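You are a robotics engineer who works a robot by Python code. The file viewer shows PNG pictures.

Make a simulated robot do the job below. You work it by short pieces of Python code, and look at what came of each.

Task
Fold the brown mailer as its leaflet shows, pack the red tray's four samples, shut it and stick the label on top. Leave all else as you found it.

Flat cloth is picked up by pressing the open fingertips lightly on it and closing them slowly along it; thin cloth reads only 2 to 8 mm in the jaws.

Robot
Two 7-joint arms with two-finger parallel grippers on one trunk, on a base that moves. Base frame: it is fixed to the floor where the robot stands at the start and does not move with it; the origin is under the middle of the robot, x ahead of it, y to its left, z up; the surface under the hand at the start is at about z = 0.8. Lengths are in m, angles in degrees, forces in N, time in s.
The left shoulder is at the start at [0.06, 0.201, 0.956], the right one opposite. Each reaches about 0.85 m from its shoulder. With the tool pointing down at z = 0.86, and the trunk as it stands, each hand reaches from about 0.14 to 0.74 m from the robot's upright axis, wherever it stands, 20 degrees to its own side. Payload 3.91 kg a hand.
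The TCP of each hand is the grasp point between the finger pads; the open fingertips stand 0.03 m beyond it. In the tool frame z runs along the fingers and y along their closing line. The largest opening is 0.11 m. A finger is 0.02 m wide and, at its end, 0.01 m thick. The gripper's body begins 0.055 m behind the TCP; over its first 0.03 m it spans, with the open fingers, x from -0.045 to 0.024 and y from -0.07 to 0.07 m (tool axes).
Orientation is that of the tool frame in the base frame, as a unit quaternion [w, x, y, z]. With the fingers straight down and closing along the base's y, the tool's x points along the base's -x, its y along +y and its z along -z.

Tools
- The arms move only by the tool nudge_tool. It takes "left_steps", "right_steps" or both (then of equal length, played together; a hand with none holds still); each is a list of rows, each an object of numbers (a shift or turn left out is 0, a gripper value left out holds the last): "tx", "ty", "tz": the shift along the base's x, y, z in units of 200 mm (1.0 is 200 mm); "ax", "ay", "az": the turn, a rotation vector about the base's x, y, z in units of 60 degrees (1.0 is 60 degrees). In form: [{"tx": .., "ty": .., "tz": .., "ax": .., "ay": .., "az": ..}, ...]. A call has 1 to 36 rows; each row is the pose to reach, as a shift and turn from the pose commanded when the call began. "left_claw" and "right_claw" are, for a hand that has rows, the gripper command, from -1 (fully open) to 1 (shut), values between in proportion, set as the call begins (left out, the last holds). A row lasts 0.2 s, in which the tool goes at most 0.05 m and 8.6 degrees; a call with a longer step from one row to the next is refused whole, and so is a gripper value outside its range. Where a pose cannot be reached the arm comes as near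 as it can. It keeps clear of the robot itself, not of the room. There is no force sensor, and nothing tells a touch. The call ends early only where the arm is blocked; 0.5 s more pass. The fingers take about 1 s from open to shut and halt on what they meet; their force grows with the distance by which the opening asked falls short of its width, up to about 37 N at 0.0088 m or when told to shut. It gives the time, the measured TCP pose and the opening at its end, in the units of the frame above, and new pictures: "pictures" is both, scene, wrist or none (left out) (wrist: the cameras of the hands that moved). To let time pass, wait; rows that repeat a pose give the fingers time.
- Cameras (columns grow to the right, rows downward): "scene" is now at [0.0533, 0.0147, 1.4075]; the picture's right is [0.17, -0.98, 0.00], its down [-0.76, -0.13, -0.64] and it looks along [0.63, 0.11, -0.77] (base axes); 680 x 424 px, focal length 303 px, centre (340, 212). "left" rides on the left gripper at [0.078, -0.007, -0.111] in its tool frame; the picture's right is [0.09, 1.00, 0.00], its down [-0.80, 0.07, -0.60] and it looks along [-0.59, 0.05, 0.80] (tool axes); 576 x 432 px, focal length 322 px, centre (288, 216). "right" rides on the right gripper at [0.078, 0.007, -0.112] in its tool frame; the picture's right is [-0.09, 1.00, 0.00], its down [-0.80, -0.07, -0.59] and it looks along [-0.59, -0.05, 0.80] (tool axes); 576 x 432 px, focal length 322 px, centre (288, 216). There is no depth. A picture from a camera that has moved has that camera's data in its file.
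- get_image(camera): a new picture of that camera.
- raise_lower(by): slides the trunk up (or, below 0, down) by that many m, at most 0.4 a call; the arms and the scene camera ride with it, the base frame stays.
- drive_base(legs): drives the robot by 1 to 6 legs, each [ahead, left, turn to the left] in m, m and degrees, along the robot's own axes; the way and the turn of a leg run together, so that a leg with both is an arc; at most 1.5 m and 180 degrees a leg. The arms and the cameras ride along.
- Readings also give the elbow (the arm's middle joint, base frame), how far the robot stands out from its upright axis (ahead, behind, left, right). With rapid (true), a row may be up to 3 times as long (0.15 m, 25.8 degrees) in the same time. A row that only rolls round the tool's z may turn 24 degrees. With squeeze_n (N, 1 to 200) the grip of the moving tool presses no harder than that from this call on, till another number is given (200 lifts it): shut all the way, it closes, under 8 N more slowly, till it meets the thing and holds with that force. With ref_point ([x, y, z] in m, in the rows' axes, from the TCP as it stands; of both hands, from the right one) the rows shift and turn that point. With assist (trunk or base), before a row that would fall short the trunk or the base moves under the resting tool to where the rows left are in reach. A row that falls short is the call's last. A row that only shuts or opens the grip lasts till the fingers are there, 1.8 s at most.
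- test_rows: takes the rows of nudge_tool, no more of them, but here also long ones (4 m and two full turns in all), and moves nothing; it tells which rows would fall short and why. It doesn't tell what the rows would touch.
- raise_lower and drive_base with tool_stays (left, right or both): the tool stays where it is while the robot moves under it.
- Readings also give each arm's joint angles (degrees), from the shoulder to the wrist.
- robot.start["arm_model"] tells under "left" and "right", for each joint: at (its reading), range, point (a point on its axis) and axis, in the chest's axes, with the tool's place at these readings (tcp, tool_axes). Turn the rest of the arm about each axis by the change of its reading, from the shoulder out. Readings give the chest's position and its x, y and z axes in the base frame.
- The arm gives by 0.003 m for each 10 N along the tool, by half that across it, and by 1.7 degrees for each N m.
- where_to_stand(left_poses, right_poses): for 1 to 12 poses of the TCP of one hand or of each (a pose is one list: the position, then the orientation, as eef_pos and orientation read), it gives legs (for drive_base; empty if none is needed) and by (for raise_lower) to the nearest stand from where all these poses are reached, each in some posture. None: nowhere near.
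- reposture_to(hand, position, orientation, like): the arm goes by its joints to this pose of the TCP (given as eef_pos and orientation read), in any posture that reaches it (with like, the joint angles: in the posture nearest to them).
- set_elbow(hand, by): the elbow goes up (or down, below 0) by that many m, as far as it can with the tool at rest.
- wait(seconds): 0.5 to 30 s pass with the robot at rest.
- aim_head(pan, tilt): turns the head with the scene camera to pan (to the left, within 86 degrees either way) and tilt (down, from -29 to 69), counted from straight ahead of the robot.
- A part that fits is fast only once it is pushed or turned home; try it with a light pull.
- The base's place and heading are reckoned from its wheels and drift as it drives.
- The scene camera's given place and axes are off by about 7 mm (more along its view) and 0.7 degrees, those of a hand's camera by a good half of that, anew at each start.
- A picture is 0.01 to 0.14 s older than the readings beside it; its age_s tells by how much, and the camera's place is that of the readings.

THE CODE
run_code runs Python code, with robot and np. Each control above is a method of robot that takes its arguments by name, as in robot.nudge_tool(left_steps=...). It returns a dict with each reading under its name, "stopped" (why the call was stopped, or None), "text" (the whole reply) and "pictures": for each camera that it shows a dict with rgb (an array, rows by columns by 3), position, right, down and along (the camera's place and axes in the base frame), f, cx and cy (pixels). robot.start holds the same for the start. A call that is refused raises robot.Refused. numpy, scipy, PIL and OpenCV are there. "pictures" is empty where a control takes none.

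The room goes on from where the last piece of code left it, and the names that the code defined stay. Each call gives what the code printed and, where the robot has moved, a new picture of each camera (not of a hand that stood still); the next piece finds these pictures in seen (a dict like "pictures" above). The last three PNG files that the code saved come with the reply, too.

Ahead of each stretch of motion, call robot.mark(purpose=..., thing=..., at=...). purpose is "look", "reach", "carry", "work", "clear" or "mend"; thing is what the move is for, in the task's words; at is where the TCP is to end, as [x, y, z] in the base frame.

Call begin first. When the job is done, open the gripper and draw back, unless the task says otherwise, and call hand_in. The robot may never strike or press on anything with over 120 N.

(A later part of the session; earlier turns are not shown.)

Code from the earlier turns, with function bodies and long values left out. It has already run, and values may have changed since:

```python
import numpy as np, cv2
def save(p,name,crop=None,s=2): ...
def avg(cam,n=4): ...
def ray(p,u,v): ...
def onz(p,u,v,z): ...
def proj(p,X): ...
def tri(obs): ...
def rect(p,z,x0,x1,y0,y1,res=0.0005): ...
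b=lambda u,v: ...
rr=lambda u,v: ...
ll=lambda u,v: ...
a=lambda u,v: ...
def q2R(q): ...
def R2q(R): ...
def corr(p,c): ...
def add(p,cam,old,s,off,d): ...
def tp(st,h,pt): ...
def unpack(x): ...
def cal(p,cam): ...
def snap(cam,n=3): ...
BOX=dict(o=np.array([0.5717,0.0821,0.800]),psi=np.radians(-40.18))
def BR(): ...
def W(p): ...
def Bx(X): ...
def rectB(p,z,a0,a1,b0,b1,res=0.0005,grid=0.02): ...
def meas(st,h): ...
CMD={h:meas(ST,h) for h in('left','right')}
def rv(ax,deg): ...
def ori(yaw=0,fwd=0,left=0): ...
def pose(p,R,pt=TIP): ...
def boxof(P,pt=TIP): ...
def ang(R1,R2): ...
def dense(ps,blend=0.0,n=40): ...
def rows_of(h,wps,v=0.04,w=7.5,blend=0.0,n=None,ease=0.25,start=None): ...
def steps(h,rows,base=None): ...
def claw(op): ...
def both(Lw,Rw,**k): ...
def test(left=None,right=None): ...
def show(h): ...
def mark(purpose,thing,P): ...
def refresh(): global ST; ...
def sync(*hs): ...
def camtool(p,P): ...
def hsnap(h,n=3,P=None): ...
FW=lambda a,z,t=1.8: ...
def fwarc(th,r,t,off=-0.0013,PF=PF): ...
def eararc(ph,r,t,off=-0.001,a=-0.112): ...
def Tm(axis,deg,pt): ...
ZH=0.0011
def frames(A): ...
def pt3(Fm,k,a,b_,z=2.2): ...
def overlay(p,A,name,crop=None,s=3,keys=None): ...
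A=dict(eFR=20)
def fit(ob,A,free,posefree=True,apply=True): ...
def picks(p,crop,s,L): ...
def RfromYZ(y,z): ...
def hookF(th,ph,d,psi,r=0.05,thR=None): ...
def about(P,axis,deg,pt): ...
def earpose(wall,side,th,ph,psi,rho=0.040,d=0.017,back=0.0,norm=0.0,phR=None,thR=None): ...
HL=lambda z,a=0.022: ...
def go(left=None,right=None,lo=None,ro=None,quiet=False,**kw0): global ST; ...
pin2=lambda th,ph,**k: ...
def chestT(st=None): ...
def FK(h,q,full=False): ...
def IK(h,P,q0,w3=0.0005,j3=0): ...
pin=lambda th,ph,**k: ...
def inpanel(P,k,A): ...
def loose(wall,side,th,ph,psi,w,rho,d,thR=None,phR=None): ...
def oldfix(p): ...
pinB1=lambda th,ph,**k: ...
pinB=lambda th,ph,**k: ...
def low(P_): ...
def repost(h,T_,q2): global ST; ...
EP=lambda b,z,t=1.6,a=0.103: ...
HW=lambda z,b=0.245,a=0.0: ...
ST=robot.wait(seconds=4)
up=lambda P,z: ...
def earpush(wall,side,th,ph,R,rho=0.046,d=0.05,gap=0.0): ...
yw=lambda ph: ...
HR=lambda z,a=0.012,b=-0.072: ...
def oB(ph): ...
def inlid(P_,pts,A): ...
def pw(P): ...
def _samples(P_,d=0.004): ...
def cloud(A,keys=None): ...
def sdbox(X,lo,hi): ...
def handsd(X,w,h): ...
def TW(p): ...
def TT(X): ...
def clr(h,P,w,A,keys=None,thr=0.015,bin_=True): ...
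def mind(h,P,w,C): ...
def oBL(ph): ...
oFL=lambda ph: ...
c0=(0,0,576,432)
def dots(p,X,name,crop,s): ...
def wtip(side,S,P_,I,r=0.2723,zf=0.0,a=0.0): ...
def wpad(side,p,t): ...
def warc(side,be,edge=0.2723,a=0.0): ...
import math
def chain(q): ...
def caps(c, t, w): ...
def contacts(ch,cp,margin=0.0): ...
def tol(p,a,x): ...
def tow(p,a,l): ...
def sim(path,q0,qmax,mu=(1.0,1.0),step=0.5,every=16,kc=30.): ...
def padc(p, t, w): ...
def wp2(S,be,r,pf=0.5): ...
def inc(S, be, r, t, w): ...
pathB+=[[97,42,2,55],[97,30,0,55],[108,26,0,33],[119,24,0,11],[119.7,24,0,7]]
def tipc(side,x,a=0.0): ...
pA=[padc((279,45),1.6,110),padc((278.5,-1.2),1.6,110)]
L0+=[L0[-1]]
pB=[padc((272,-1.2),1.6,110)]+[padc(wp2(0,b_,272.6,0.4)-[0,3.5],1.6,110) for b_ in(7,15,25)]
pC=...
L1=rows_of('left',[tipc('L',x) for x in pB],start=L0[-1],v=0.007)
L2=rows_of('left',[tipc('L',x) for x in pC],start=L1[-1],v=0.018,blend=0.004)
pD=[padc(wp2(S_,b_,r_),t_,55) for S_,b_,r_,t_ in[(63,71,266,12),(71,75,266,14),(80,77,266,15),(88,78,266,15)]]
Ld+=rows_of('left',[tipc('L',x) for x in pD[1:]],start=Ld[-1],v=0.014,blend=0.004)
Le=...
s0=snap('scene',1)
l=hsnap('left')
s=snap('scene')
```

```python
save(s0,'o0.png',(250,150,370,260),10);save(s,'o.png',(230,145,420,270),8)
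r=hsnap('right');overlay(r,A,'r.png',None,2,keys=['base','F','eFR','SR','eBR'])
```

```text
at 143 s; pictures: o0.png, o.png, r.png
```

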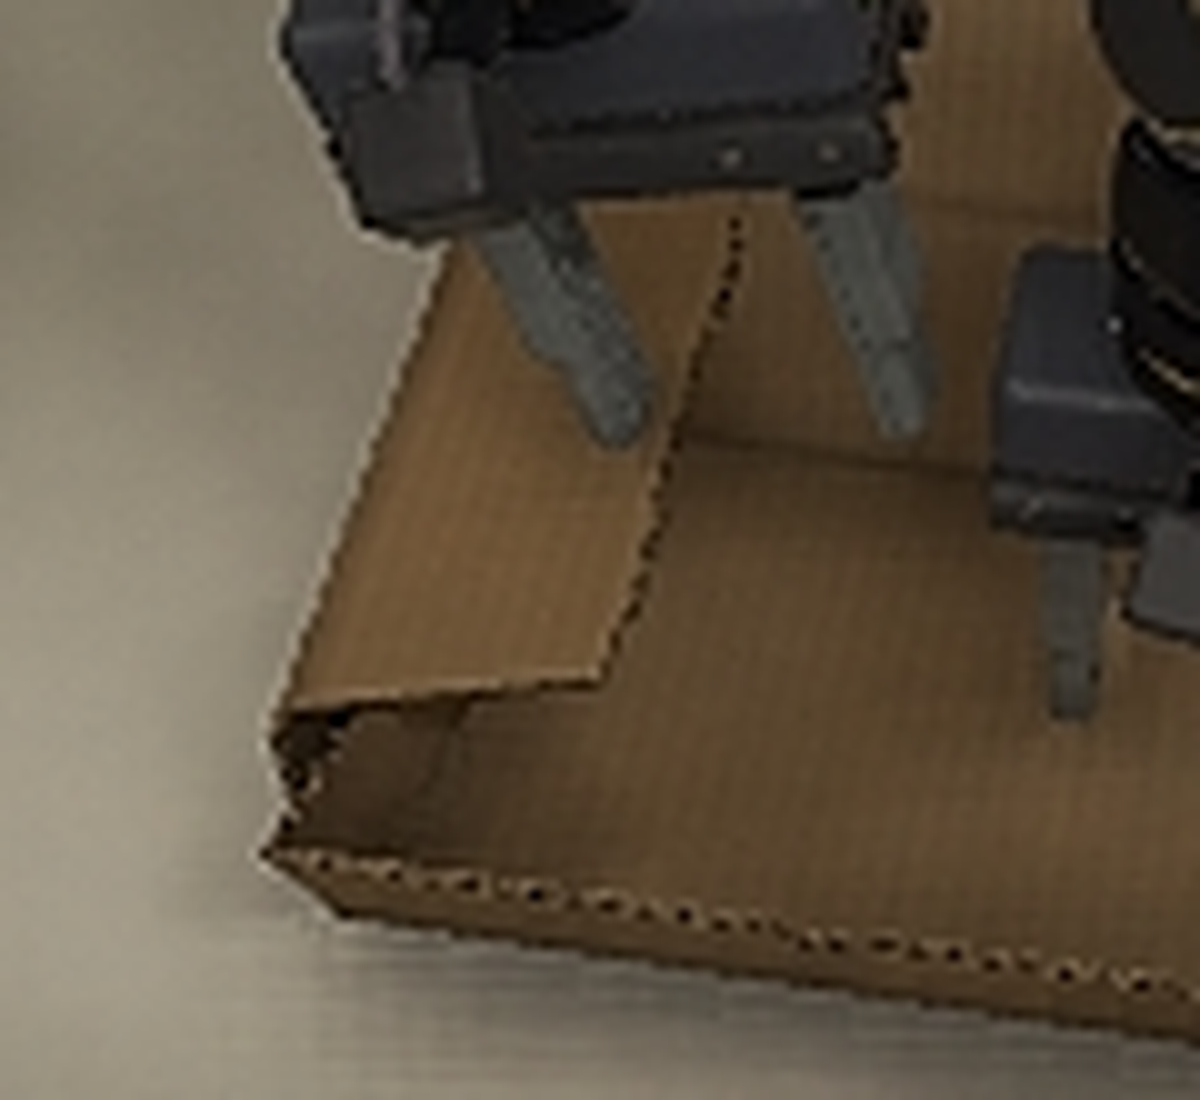

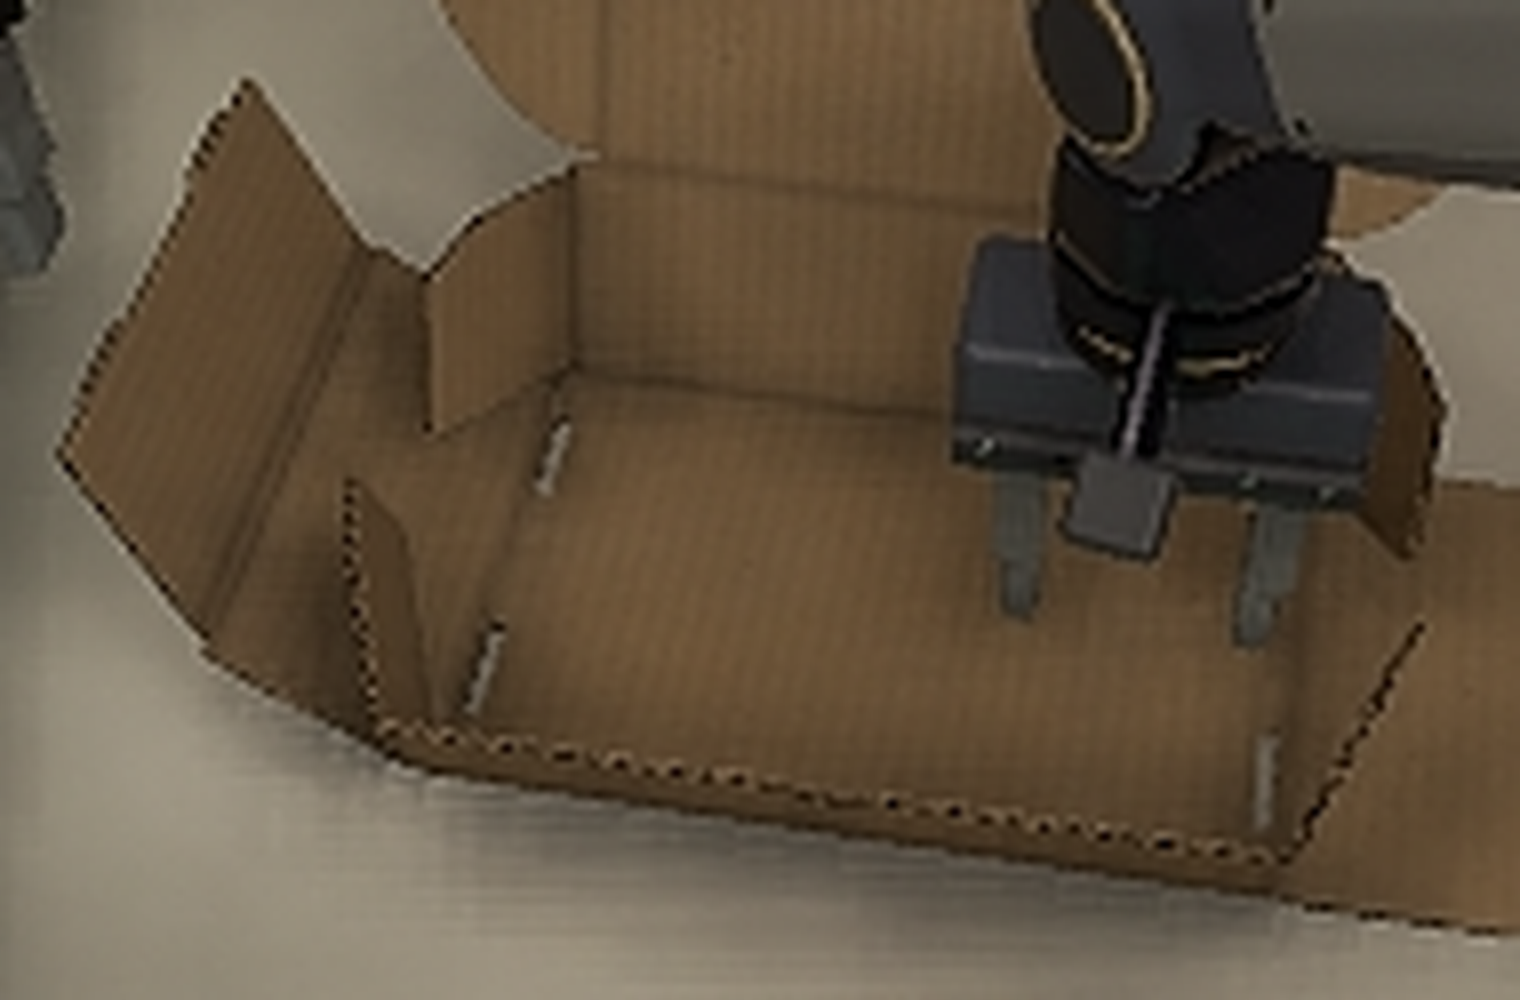

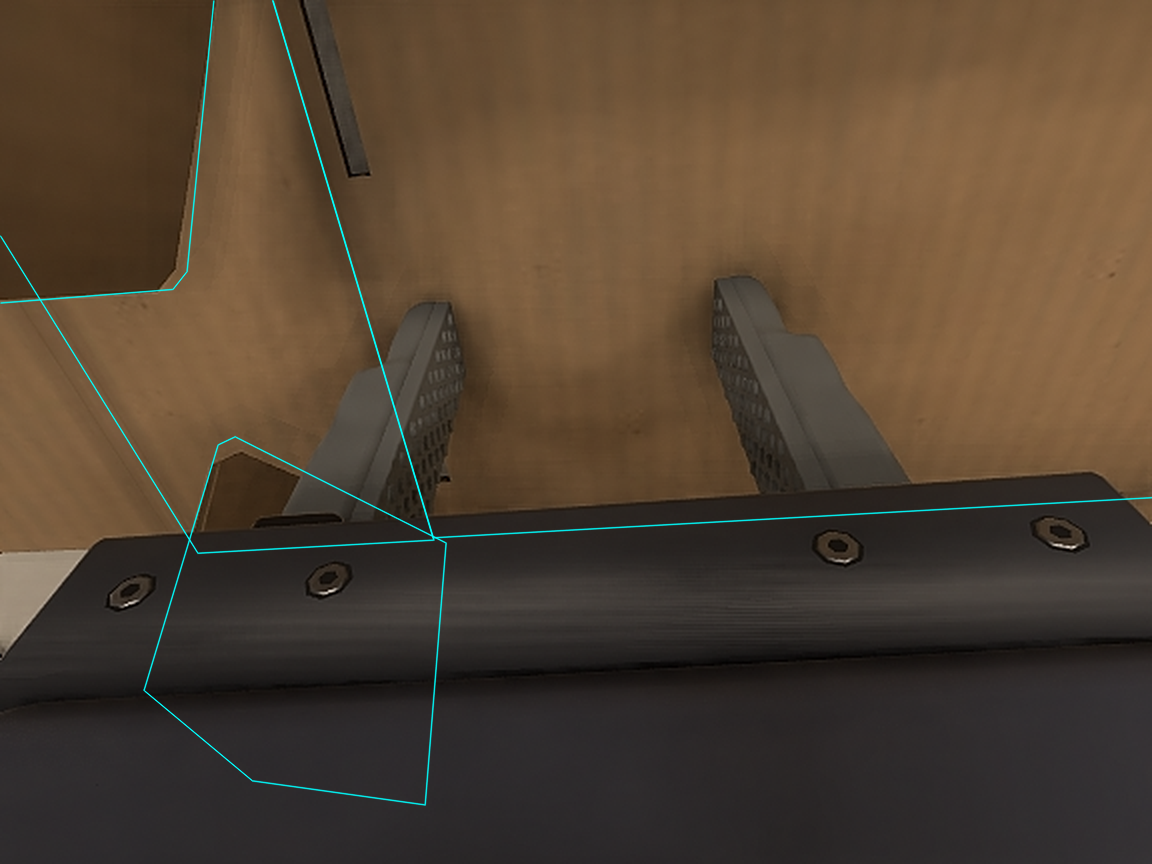

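```python
cr=(230,145,420,270)
ob=picks(s,cr,8,[('IL',(72.6,273),(247,78)),('IL',(-72.6,273),(60,455)),('SL',(-80,195.5),(203,657)),('F',(-151,121,1.1),(378,727)),('F',(-151,-121,1.1),(1293,862)),('eFL',(-133,194,1.1),(352,480)),('eFR',(-133,-194,1.1),(1423,623)),('eBL',(133,194,1.1),(427,280)),('eBL',(83,193,1.1),(432,438)),('B',(151,121),(575,168)),('base',(41.7,116.5),(553,457)),('base',(-41.7,116.5),(486,668)),('base',(-41.7,-116.5),(1268,780))])
ob+=picks(l,c0,2.5,[('SL',(80,195.5,0),(397,537)),('IL',(-28,276,1.1),(312,98)),('eBL',(83,193,1.1),(284,322)),('eBL',(133,194,1.1),(227,460)),('eFL',(-133,194,1.1),(130,148)),('eFL',(-83,193,1.1),(253,186)),('base',(25.5,114),(233,293))])
A2=dict(A,SL=40,PL=12,IL=12)
fit(ob,A2,['SL','IL','F','B','eFL','eBL','eFR'],apply=False)
ob0=picks(s0,(250,150,370,260),10,[('IL',(-72.6,273,0),(603,675)),('SL',(-80,195.5,0),(272,740)),('F',(-151,121,1.1),(275,852)),('IL',(-76,202,0),(290,708))])
fit(ob0,dict(A,SL=88,PL=43,IL=35),['SL','PL','IL','F'],posefree=False,apply=False)
```

```text
shift a,b mm, turn [3.86 6.13 7.11] {'SL': np.float64(56.1), 'IL': np.float64(-11.1), 'F': np.float64(78.0), 'B': np.float64(55.1), 'eFL': np.float64(76.2), 'eBL': np.float64(72.4), 'eFR': np.float64(56.8)} res [ -8.7   3.6  -2.1   6.    6.5   3.3   2.   -1.7   4.2 -13.6   4.    1.9   4.   -6.5  -3.2  -1.5  -2.9  -0.7  -7.2   0.6  -4.4   2.7  -1.1   3.6  -0.1  -6.2
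  -3.4 -13.4   1.2  21.1  -5.5  -7.9   4.3   3.6  -1.7  -0.8  -2.1 -15.4   4.6 -12.4]
shift a,b mm, turn [-0. -0.  0.] {'SL': np.float64(88.6), 'PL': np.float64(37.6), 'IL': np.float64(36.5), 'F': np.float64(68.5)} res [-0.3  0.2  0.  -0.6 -1.3 -0.3  0.4 -0.4]
at 143 s; pictures: none, as the robot has not moved
```

```python
ob2=ob[:13]+[ob[-1]]+picks(l,c0,2.5,[('IL',(28,276,1.1),(397,537)),('IL',(-28,276,1.1),(345,283))])
A2=dict(A,SL=40,PL=12,IL=12)
fit(ob2,A2,['SL','IL','F','B','eFL','eBL','eFR'],apply=False)
```

```text
shift a,b mm, turn [1.53 1.36 0.35] {'SL': np.float64(38.5), 'IL': np.float64(23.3), 'F': np.float64(66.9), 'B': np.float64(65.2), 'eFL': np.float64(69.6), 'eBL': np.float64(69.5), 'eFR': np.float64(67.7)} res [ 0.7  0.3  1.   0.2  0.6 -0.3 -1.3 -0.3  0.3 -0.2 -0.  -0.1 -0.3  0.5  0.   0.4  0.  -0.4 -0.5 -0.7  0.2 -0.3 -0.2 -0.2 -0.4 -0.3 -0.6  0.8 -0.4  1.4  0.6
 -1.5]
at 143 s; pictures: none, as the robot has not moved
```

```python
fit(ob2,A2,['SL','IL','F','B','eFL','eBL','eFR'],apply=True)
A.update(A2);A.update(PL=17.5,IL=17.5,eBR=67);print(A)
def earpt(wall,side,th,ph,rho,d,n=0.0):
    sa=-1 if wall=='F' else 1;sb=1 if side=='L' else -1
    M=frames({wall:th,'e'+wall+side:ph})['e'+wall+side];nn=np.array([0.8892,0.4574])
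    return (M@np.array([sa*(0.079+rho+n*nn[0]),sb*(0.1198+d+n*nn[1]),ZH,1]))[:3]
for th,ph in[(66,67),(66,80),(66,92),(71,95),(76,96),(81,96),(86,96),(88,96)]:
    print(th,ph,[(earpt('B','R',th,ph,r_,d_)*1000).round(1) for r_,d_ in[(0.0665,0.0497),(0.058,0.0662),(0.054,0.074)]],(earpt('B','R',th,ph,0.058,0.0662,0.005)*1000).round(1))
Pr=pose([0,-0.172,0.085],ori(90,0,25))
wps=[pose([0.012,-0.073,0.03],ori(0,0,0)),pose([0.006,-0.085,0.10],ori(28,0,4)),pose([0.0,-0.15,0.112],ori(70,0,18)),Pr]
Ra=rows_of('right',wps,blend=0.02,v=0.03,w=8.2)
for P in Ra: print(pw(P)[0],clr('right',P,0.08,A,thr=0.015))
test(right=Ra)
q=ST['right_joint angles']
for P in Ra[::3]+[Ra[-1]]:
    q,e=IK('right',P,q,j3=0);print(np.round(q),round(e,4))
print(robot.start['arm_model']['right'])
```

```text
shift a,b mm, turn [1.53 1.36 0.35] {'SL': np.float64(38.5), 'IL': np.float64(23.3), 'F': np.float64(66.9), 'B': np.float64(65.2), 'eFL': np.float64(69.6), 'eBL': np.float64(69.5), 'eFR': np.float64(67.7)} res [ 0.7  0.3  1.   0.2  0.6 -0.3 -1.3 -0.3  0.3 -0.2 -0.  -0.1 -0.3  0.5  0.   0.4  0.  -0.4 -0.5 -0.7  0.2 -0.3 -0.2 -0.2 -0.4 -0.3 -0.6  0.8 -0.4  1.4  0.6
 -1.5]
{'eFR': 67.7264599744041, 'F': 66.94994644878854, 'eBR': 67, 'B': 65.20265729858775, 'lid': 3.958565381067492, 'eBL': 69.47744052692164, 'eFL': 69.58160849019195, 'SL': 38.53693512836578, 'PL': 17.5, 'IL': 17.5}
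66 67 [array([  64.3, -139.2,   80.5]), array([  46.9, -145.7,   78.9]), array([  38.7, -148.7,   78.1])] [  46.8 -146.6   83.8]
66 80 [array([  61.3, -128.4,   81.8]), array([  43. , -131.3,   80.6]), array([  34.4, -132.6,   80.1])] [  42.8 -131.7   85.6]
66 92 [array([  60.7, -118.1,   82.1]), array([  42.2, -117.5,   81. ]), array([  33.4, -117.2,   80.5])] [  41.9 -117.4   86. ]
71 95 [array([  53.8, -115.5,   80.1]), array([  35.5, -114. ,   77.4]), array([  26.9, -113.4,   76.2])] [  34.8 -113.8   82.4]
76 96 [array([  47.1, -114.6,   77.6]), array([  29.1, -112.9,   73.3]), array([  20.7, -112.1,   71.3])] [  28.  -112.6   78.2]
81 96 [array([  40.6, -114.6,   74.5]), array([  23. , -112.9,   68.7]), array([  14.8, -112.1,   65.9])] [  21.5 -112.6   73.4]
86 96 [array([  34.3, -114.6,   70.9]), array([  17.4, -112.9,   63.6]), array([   9.4, -112.1,   60.1])] [  15.4 -112.6   68.1]
88 96 [array([  31.9, -114.6,   69.3]), array([  15.2, -112.9,   61.4]), array([   7.3, -112.1,   57.6])] [  13.1 -112.6   65.9]
[ 12.2 -74.4   7.2] ['fing-base 6', 'body-eBR 12', 'fing-SR 6']
[ 11.9 -73.9  26.1] []
[ 10.8 -75.5  44.7] []
[  9.2 -78.8  63.9] []
[  7.5 -82.2  83.9] []
[  5.9 -88.   99. ] []
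[  5.1 -99.3 102.5] []
[   4.2 -111.2  104.6] []
[   3.1 -123.   106.8] []
[   1.9 -134.9  109.1] []
[   0.5 -146.7  110.7] []
[   0.1 -155.8  104.8] []
[   0.2 -162.6   96.5] []
[   0.1 -167.9   89.9] []
[  -0. -172.   85.] []
every row is in reach
[-19.  43.   0.  90. -23.  56.  43.] 0.0
[-21.  36.   0.  89. -19.  62.  26.] 0.0
[-18.  29.   0.  91. -15.  63.  -3.] 0.0
[-11.  23.   0.  96.  -7.  60. -38.] 0.0
[ -2.  21.   0.  99.   2.  57. -72.] 0.0
[  1.  21.   0. 100.   6.  55. -86.] 0.0
{'at': [-23.04, 25.95, 5.06, 92.43, -20.91, 72.53, 36.02], 'range': [[-129.0, 129.0], [-84.0, 118.0], [-147.0, 147.0], [2.0, 152.0], [-164.0, 164.0], [-115.0, 115.0], [-172.0, 172.0]], 'point': [[0.0585, -0.1465, -0.1509], [0.0582, -0.2018, 0.0003], [0.0988, -0.2168, 0.0919], [0.1937, -0.2517, 0.3059], [0.2708, -0.1957, 0.2761], [0.4347, -0.0767, 0.213], [0.4349, -0.0767, 0.143]], 'axis': [[0.0018, 0.3433, -0.9393], [-0.392, 0.8643, 0.3151], [0.4009, -0.1478, 0.9041], [-0.4636, 0.8185, 0.3394], [0.7725, 0.561, -0.2977], [-0.588, 0.8089, -0.0015], [0.003, 0.0003, -1.0]], 'slides': [False, False, False, False, False, False, False], 'tcp': [0.4353, -0.0766, 0.008], 'tool_axes': [[-1.0, 0.0001, -0.003], [0.0001, 1.0, 0.0003], [0.003, 0.0003, -1.0]]}
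at 143 s; pictures: scene
```

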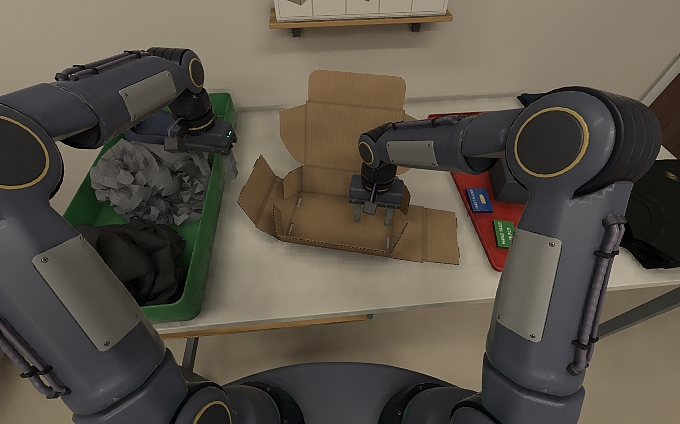

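```python
Pr=pose([0,-0.170,0.083],ori(90,0,25))
wps[-1]=Pr;Ra=rows_of('right',wps,blend=0.02,v=0.03,w=8.2)
mark('reach','right ears',Pr)
go(right=Ra,ro=0.087)
r=hsnap('right');overlay(r,A,'r.png',None,2.5,keys=['base','F','B','eFR','SR','eBR'])
s=snap('scene');overlay(s,A,'o.png',(215,60,495,300),5)
```

```text
t 146.7 rows 15
left tip [ -0.6 270.8 117.1] err mm [-0.7  0.2  1.1] rot err [-0.  -0.3  0.1] open 0.0553 j [0.5, 29.9, 1.1, 75.6, -21.3, 75.3, -3.5] elbow [-305.  255.  431.]
right tip [  -1.2 -170.1   82.2] err mm [-1.2 -0.1 -0.8] rot err [-0.2 -0.1 -0.1] open 0.0869 j [21.5, 22.2, 25.6, 101.2, -6.2, 54.4, -75.9] elbow [-249. -401.  434.]
at 147 s; pictures: scene, right, r.png, o.png
```

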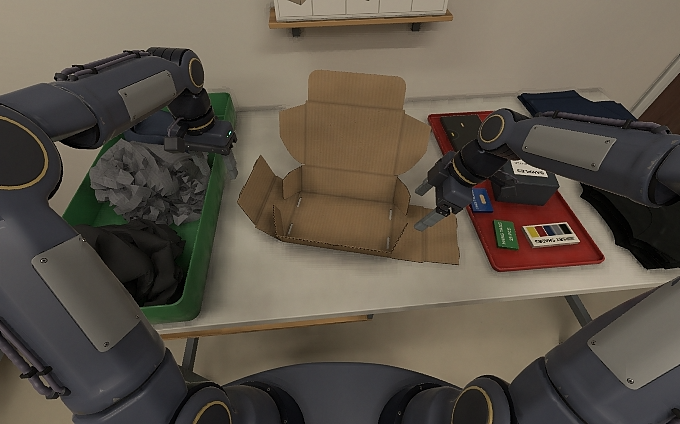

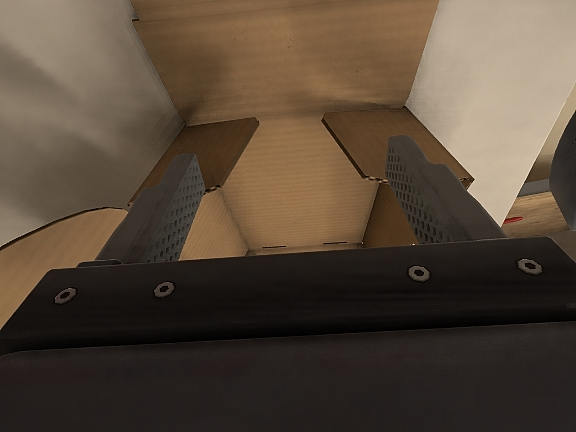

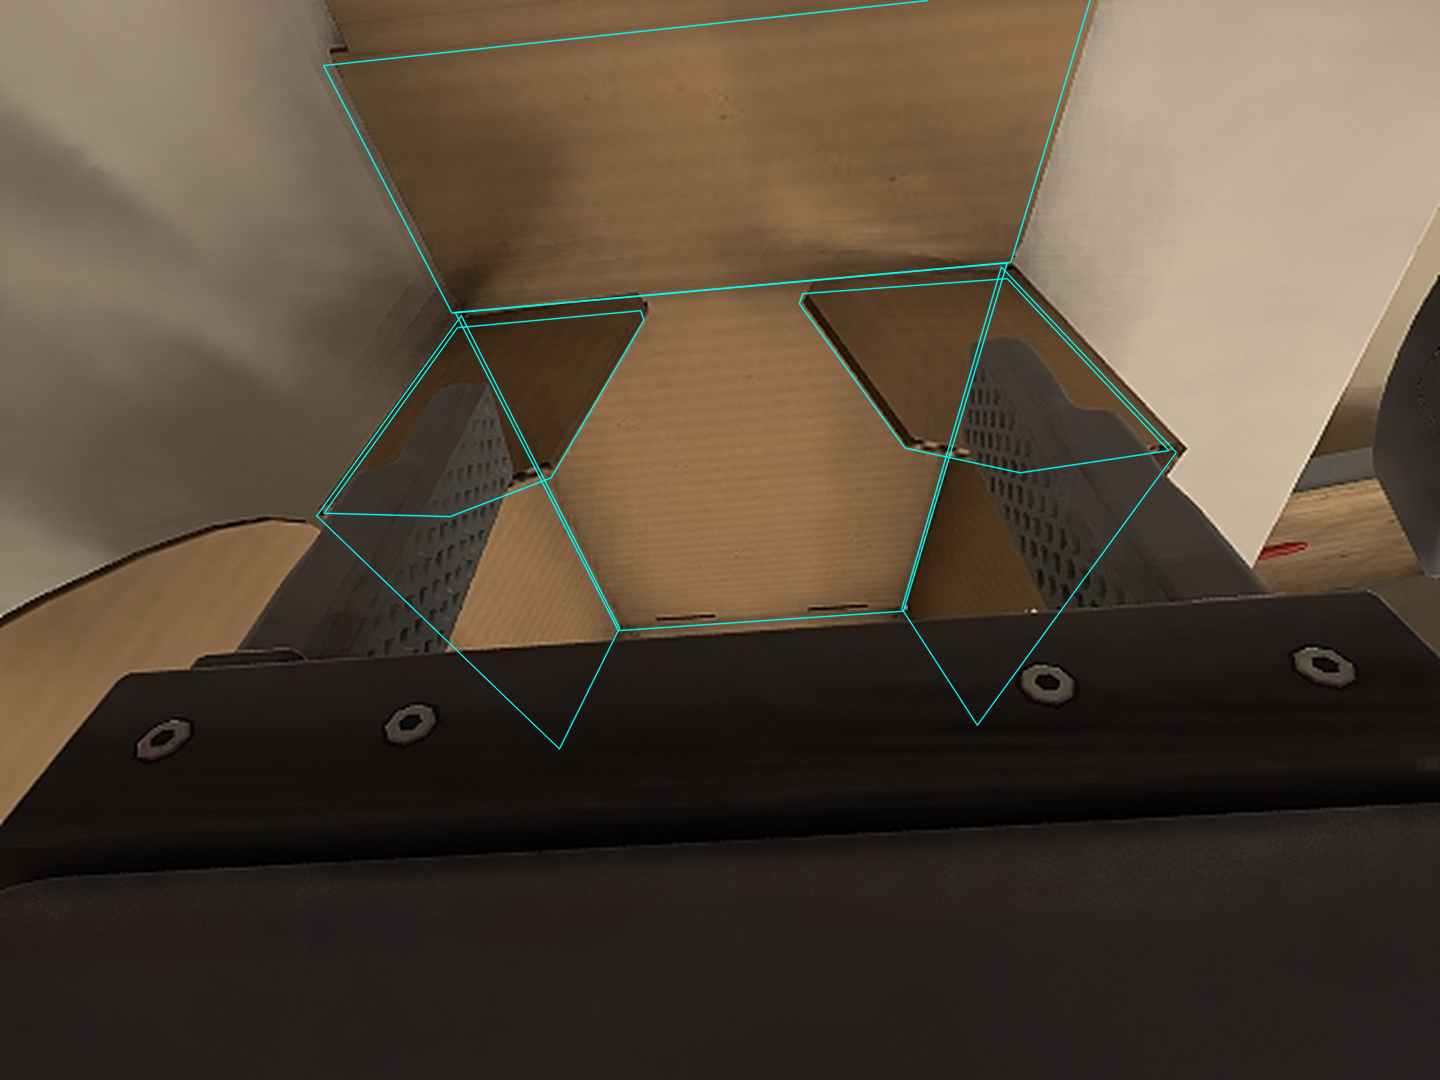

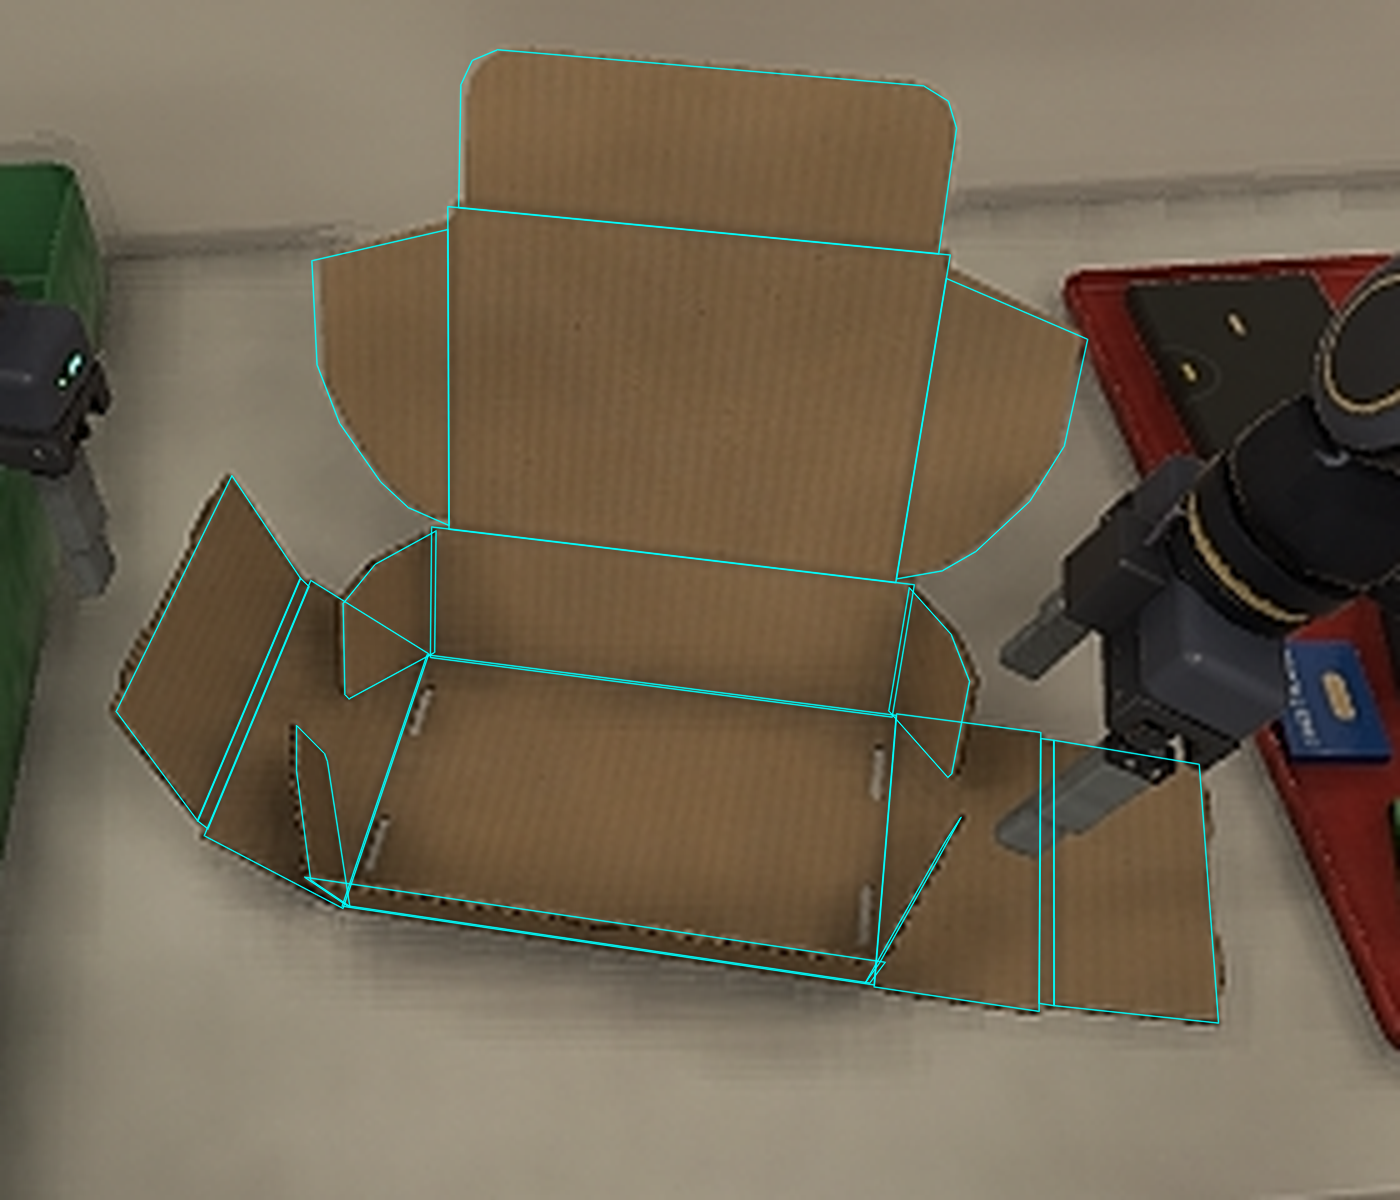

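```python
obr=picks(r,c0,2.5,[('eBR',(133,-194,1.1),(549,469)),('eFR',(-133,-194,1.1),(912,444)),('eBR',(85.5,-194,2.2),(649,309)),('eFR',(-85.5,-194,2.2),(799,298)),('SR',(80,-195.5),(331,50)),('F',(-151,-121,0),(1186,448)),('base',(58,119),(655,618)),('base',(25.5,119),(716,615)),('base',(-25.5,119),(808,608)),('base',(-58,119),(868,605))])
obs=picks(s,(215,60,495,300),5,[('eBR',(133,-194,1.1),(977,680)),('eFR',(-133,-194,1.1),(961,817)),('F',(-151,-121,1.1),(880,955)),('base',(-41.7,-116.5),(866,913)),('base',(41.7,-116.5),(878,771))])
A3=dict(A);o_,ps_=BOX['o'].copy(),BOX['psi']
fit(obr,A3,['F','B','eFR','eBR'],apply=False)
fit(obr+obs,A3,['F','B','eFR','eBR'],apply=False)
for i,j in((0,0),(1,1)):
    print(Bx(tri([(obr[i][0],obr[i][3]),(obs[j][0],obs[j][3])])[0] if False else [0,0,0]))
```

```text
shift a,b mm, turn [-1.66 -2.23 -0.34] {'F': np.float64(68.2), 'B': np.float64(64.5), 'eFR': np.float64(69.4), 'eBR': np.float64(66.3)} res [ 0.1 -1.  -1.9 -1.1 -0.1  0.9  1.7  0.5 -0.6  0.4  2.  -0.7  0.   2.  -0.8  1.6 -0.3  2.  -0.4  1.6]
shift a,b mm, turn [-1.51 -1.97 -0.36] {'F': np.float64(68.2), 'B': np.float64(64.5), 'eFR': np.float64(69.2), 'eBR': np.float64(66.2)} res [ 0.  -0.9 -2.1 -1.1 -0.2  1.   1.6  0.5 -0.5  0.8  1.6 -0.4 -0.1  2.1 -1.   1.7 -0.5  2.  -0.5  1.7  0.3  0.7  0.3  0.5  1.5  2.2  0.6  0.8  0.8  0.7]
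[-0.4026 -0.4253 -0.8   ]
[-0.4026 -0.4253 -0.8   ]
at 147 s; pictures: none, as the robot has not moved
```

```python
fit(obr+obs,A3,['F','B','eFR','eBR'],apply=True);A.update(A3)
for i in(0,1): 
    X,e=tri([(obr[i][0],*obr[i][3]),(obs[i][0],*obs[i][3])]);print((Bx(X)*1000).round(1),e,(earpt('BF'[i],'R',A['BF'[i]],A['e'+'BF'[i]+'R'],0.054,0.074)*1000).round(1))
EPn=lambda b,z,t=25,a=0.0015:pose([a,b/1000,z/1000],ori(90,0,t))
R1=rows_of('right',[EPn(-157,80.0),EPn(-145,80.0),EPn(-130,80.6,22),EPn(-115,80.4,18)],v=0.011)
print(len(R1))
mark('work','right ears',R1[-1]);go(right=R1)
r=hsnap('right');overlay(r,dict(A,eFR=94,eBR=94),'r.png',None,2.5,keys=['base','F','B','eFR','SR','eBR'])
s=snap('scene');overlay(s,dict(A,eFR=94,eBR=94),'o.png',(215,60,495,300),5)
```

```text
shift a,b mm, turn [-1.51 -1.97 -0.36] {'F': np.float64(68.2), 'B': np.float64(64.5), 'eFR': np.float64(69.2), 'eBR': np.float64(66.2)} res [ 0.  -0.9 -2.1 -1.1 -0.2  1.   1.6  0.5 -0.5  0.8  1.6 -0.4 -0.1  2.1 -1.   1.7 -0.5  2.  -0.5  1.7  0.3  0.7  0.3  0.5  1.5  2.2  0.6  0.8  0.8  0.7]
[  41.5 -149.1   79.6] [array([-0.8,  0.8]), array([0. , 0.3])] [  41.1 -149.6   79. ]
[ -35.1 -145.7   78. ] [array([-1.,  1.]), array([0.1, 0.3])] [ -34.8 -146.1   76.9]
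7
t 148.4 rows 7
left tip [ -0.9 272.8 117. ] err mm [-0.8  0.2  1. ] rot err [-0.  -0.3  0.1] open 0.0553 j [0.5, 29.9, 1.1, 75.6, -21.3, 75.3, -3.5] elbow [-305.  255.  431.]
right tip [   1.2 -115.1   81.4] err mm [-0.3 -0.1  1. ] rot err [ 0.1 -0.1  0.1] open 0.0868 j [7.4, 26.3, 22.6, 98.7, -15.6, 55.2, -59.5] elbow [-225. -366.  435.]
at 148 s; pictures: scene, right, r.png, o.png
```

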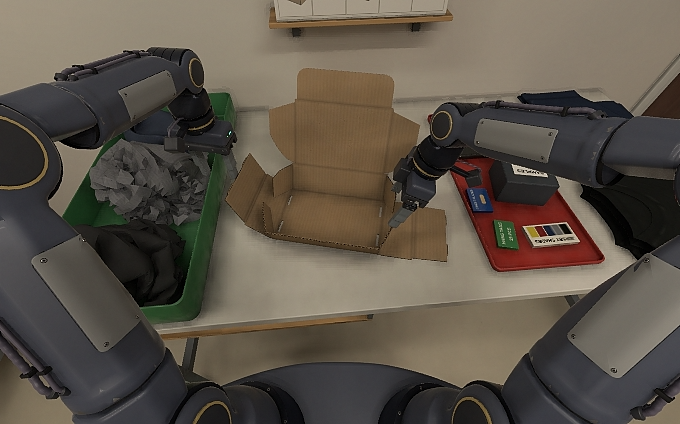

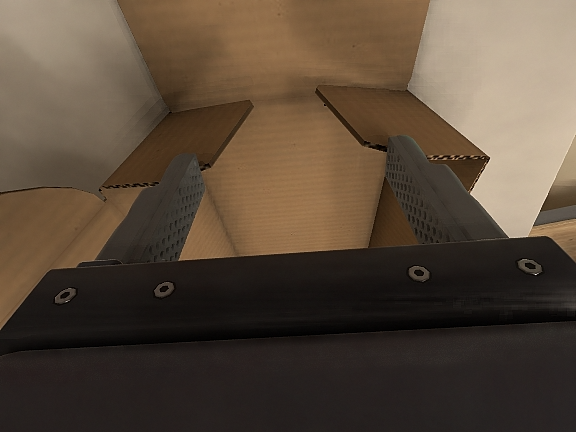

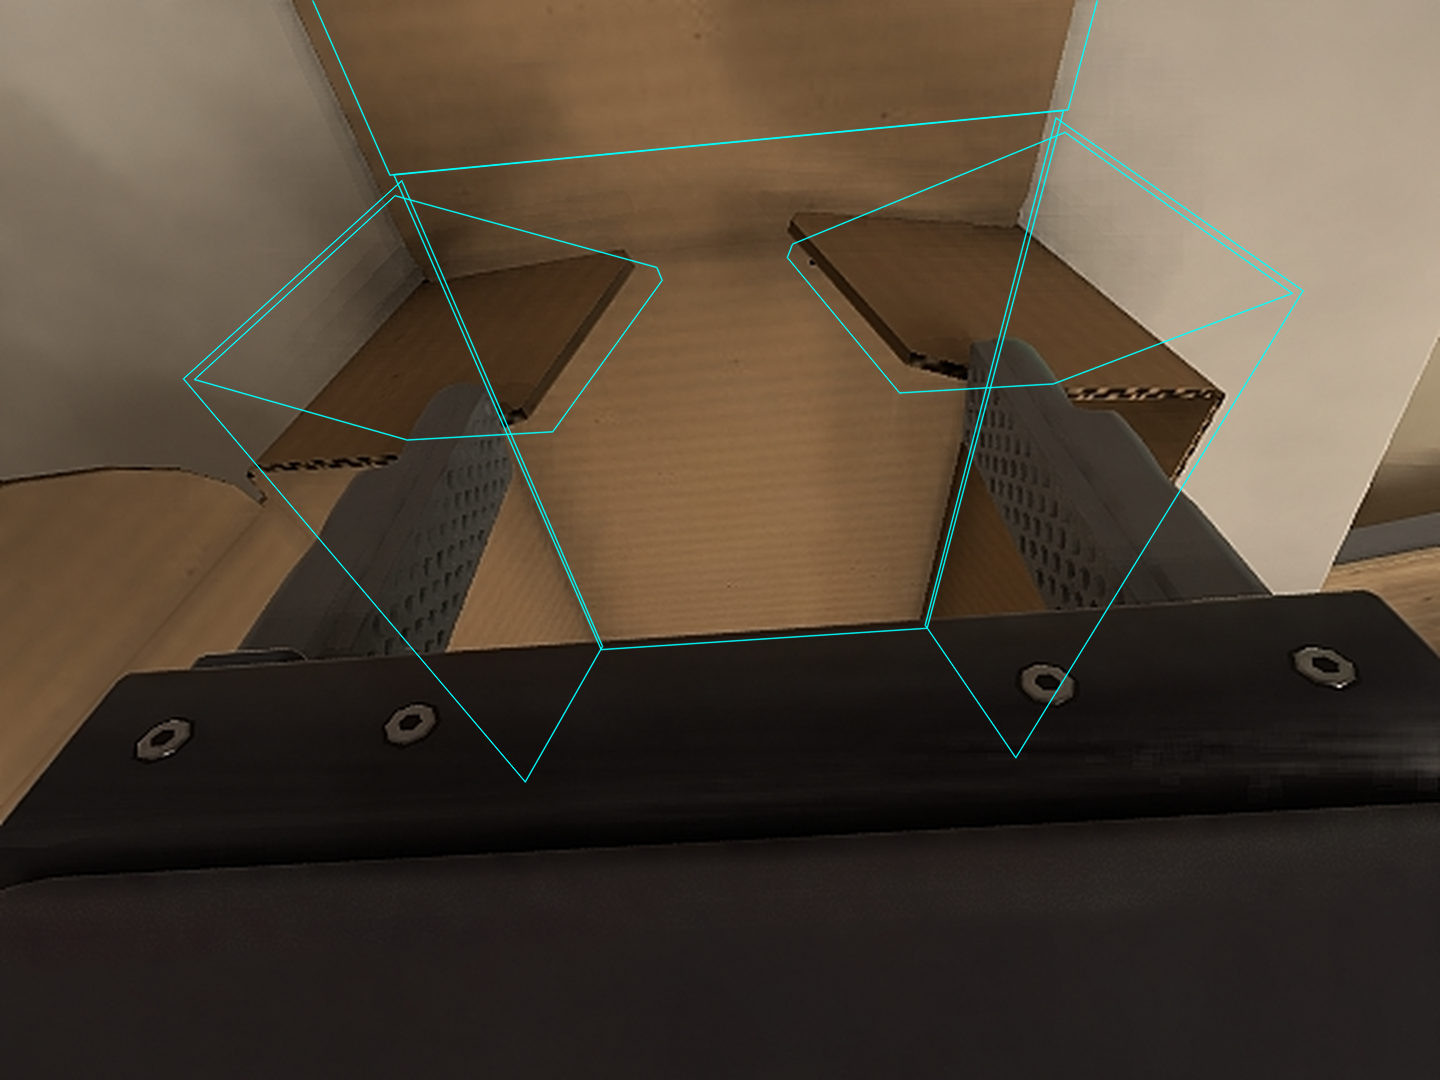

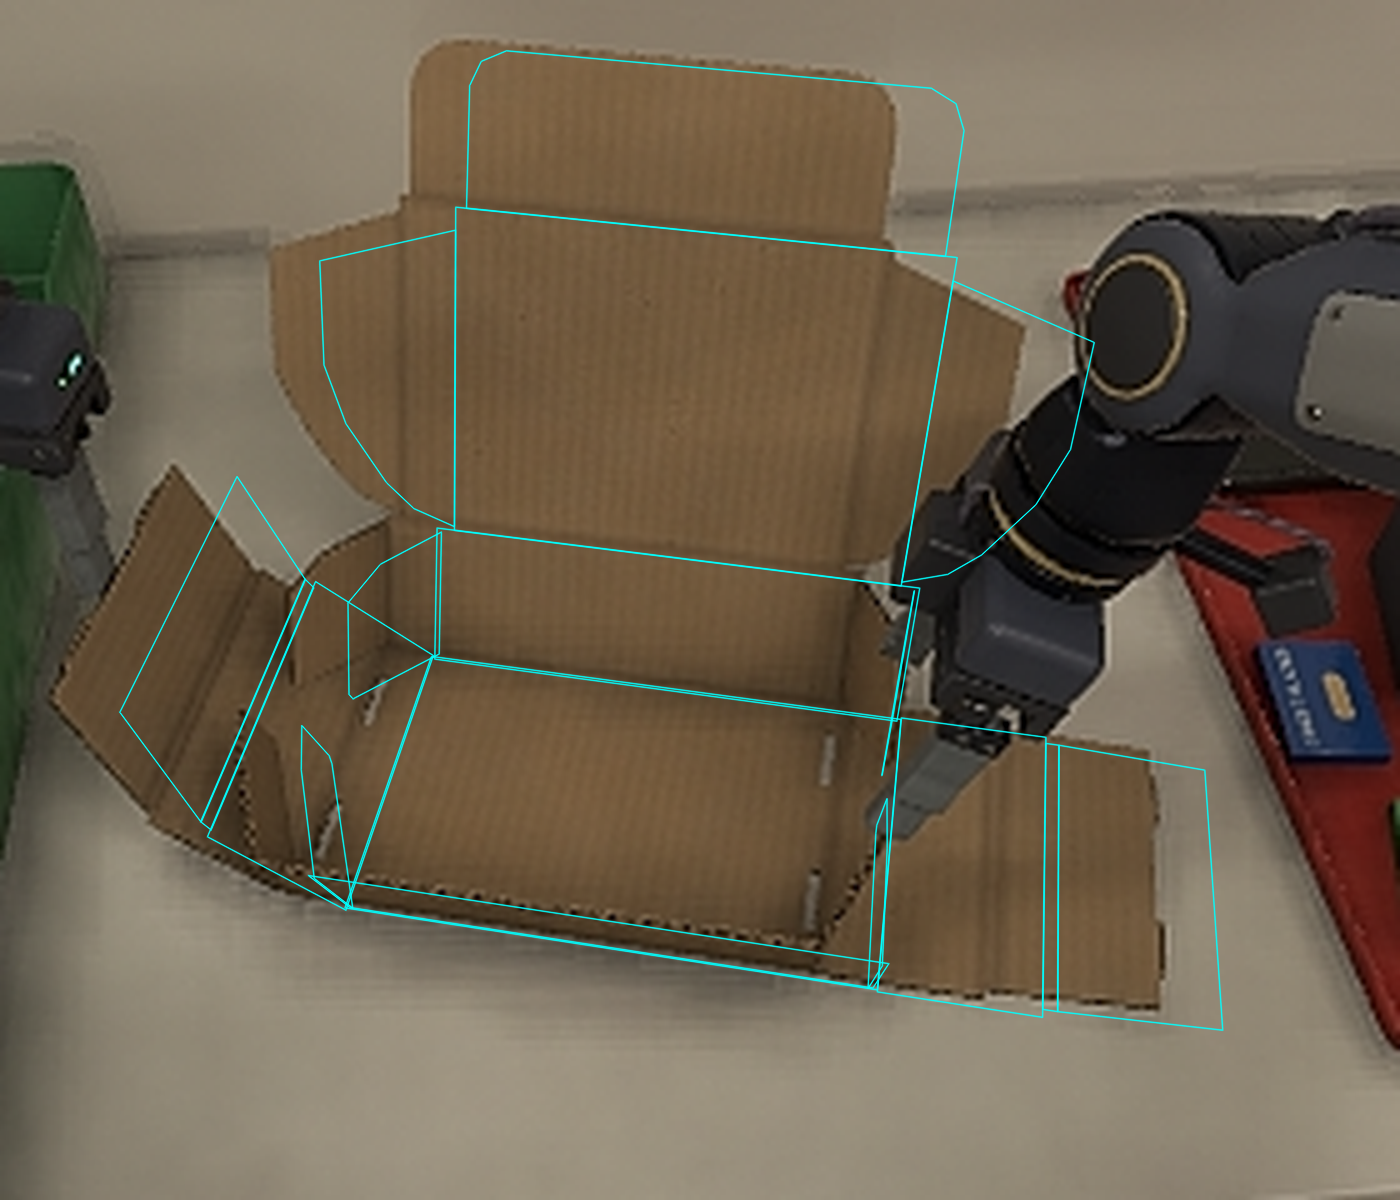

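```python
cs=(215,60,495,300)
obr=picks(r,c0,2.5,[('eBR',(133,-194,0),(521,410)),('eFR',(-133,-194,0),(912,353)),('eBR',(85.5,-194,2.2),(635,265)),('eFR',(-85.5,-194,2.2),(788,226)),('F',(-151,-121,0),(1224,396)),('B',(151,-121,0),(246,476)),('SR',(-80,-123),(1018,222))])
obs=picks(s,cs,5,[('F',(-151,-121,1.1),(820,942)),('base',(-41.7,-116.5),(812,900)),('base',(41.7,-116.5),(828,760)),('base',(41.7,116.5),(374,701)),('base',(-41.7,116.5),(329,830)),('IL',(72.6,273,1.1),(173,465)),('IL',(-72.6,273,1.1),(51,694)),('SL',(-80,195.5),(152,822)),('IR',(-72.6,-273),(1160,1008)),('IR',(72.6,-273),(1149,750)),('lid',(307,112),(403,197)),('B',(151,121),(388,516))])
BOX['o']=W([0,0.027,0])
fit(obr+obs,A,['F','B','eFR','eBR','SL','IL','lid'])
show('left');show('right')
print(clr('left',meas(ST,'left'),0.055,A,thr=0.02),clr('right',meas(ST,'right'),0.087,A,thr=0.02))
print(wtip('L',A['SL'],A['PL'],A['IL'],0.273)*1000)
for w_ in 'FB': print([(earpt(w_,'R',A[w_],A['e'+w_+'R'],r_,d_)*1000).round(1) for r_,d_ in[(0.0665,0.0497),(0.061,0.0604),(0.054,0.074)]])
```

```text
shift a,b mm, turn [4.25 1.29 0.24] {'F': np.float64(67.6), 'B': np.float64(67.0), 'eFR': np.float64(66.8), 'eBR': np.float64(71.0), 'SL': np.float64(39.5), 'IL': np.float64(13.7), 'lid': np.float64(-3.3)} res [ 0.7 -0.6 -0.2 -0.8 -1.1  0.6 -0.   0.8 -0.1  0.  -0.4 -0.7  0.6 -0.7 -0.1  1.  -0.6 -0.2 -0.5 -0.1 -0.2 -0.5 -0.6 -0.1  0.2 -0.2 -0.1  0.4 -0.2 -0.4 -0.7
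  0.2 -0.8  0.7 -0.3 -0.9 -1.3  0.3]
left tip [ -4.2 244.5 117. ] err mm [-0.8  0.2  1. ] rot err [-0.  -0.3  0.1] open 0.0553 j [0.5, 29.9, 1.1, 75.6, -21.3, 75.3, -3.5] elbow [-308.  228.  431.]
right tip [  -3.6 -143.4   81.4] err mm [-0.3 -0.1  1. ] rot err [ 0.1 -0.1  0.1] open 0.0868 j [7.4, 26.3, 22.6, 98.7, -15.6, 55.2, -59.5] elbow [-231. -393.  435.]
['fing-IL 1'] ['fing-eFR 2', 'fing-eBR 3']
[  0.     207.0867 119.2602]
[array([ -62.2, -139.4,   80. ]), array([ -51. , -143.6,   78.7]), array([ -36.7, -149. ,   77. ])]
[array([  61.7, -136. ,   80.7]), array([  50.3, -139.5,   79.6]), array([  35.7, -143.9,   78.1])]
at 148 s; pictures: none, as the robot has not moved
```

```python
pathB=[[247.5,112,0,55],[247,98,0,55]]+[inc(S_,b_,r_,t_,55) for S_,b_,r_,t_ in[(48,38,53,0),(60,49,53,3)]]
print(np.round(pathB))
La=rows_of('left',[tipc('L',x) for x in pathB],v=0.014,blend=0.004)
EPn=lambda b,z,t=25,a=0.0:pose([a,b/1000,z/1000],ori(90,0,t))
R1=rows_of('right',[EPn(-141,78.6,18,-0.003),EPn(-130,78.4,16,-0.001),EPn(-115,78.4,14,0)],n=len(La)-2)
R1=[CMD['right']]*2+R1
print(len(La))
mark('work','right ears',R1[-1]);go(La,R1)
AA=dict(A,eFR=94,eBR=94,SL=60,PL=25,IL=24)
r=hsnap('right');overlay(r,AA,'r.png',None,2.5,keys=['base','F','B','eFR','SR','eBR'])
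s=snap('scene');overlay(s,AA,'o.png',(205,60,485,300),5)
```

```text
[[248. 112.   0.  55.]
 [247.  98.   0.  55.]
 [216. 108.   0.  55.]
 [181. 116.   3.  55.]]
8
t 150.4 rows 8
left tip [  0.1 181.2 117. ] err mm [0.1 0.6 1.3] rot err [ 0.2 -0.3 -0.2] open 0.0552 j [-4.4, 30.7, 2.7, 78.1, -19.2, 74.3, 3.1] elbow [-302.  212.  435.]
right tip [  -0.4 -113.5   82.8] err mm [-0.4  1.5  4.4] rot err [-0.  -0.6  0.1] open 0.0865 j [-0.2, 29.7, 20.9, 95.2, -20.4, 57.7, -51.8] elbow [-212. -369.  430.]
at 150 s; pictures: scene, right, left, r.png, o.png
```

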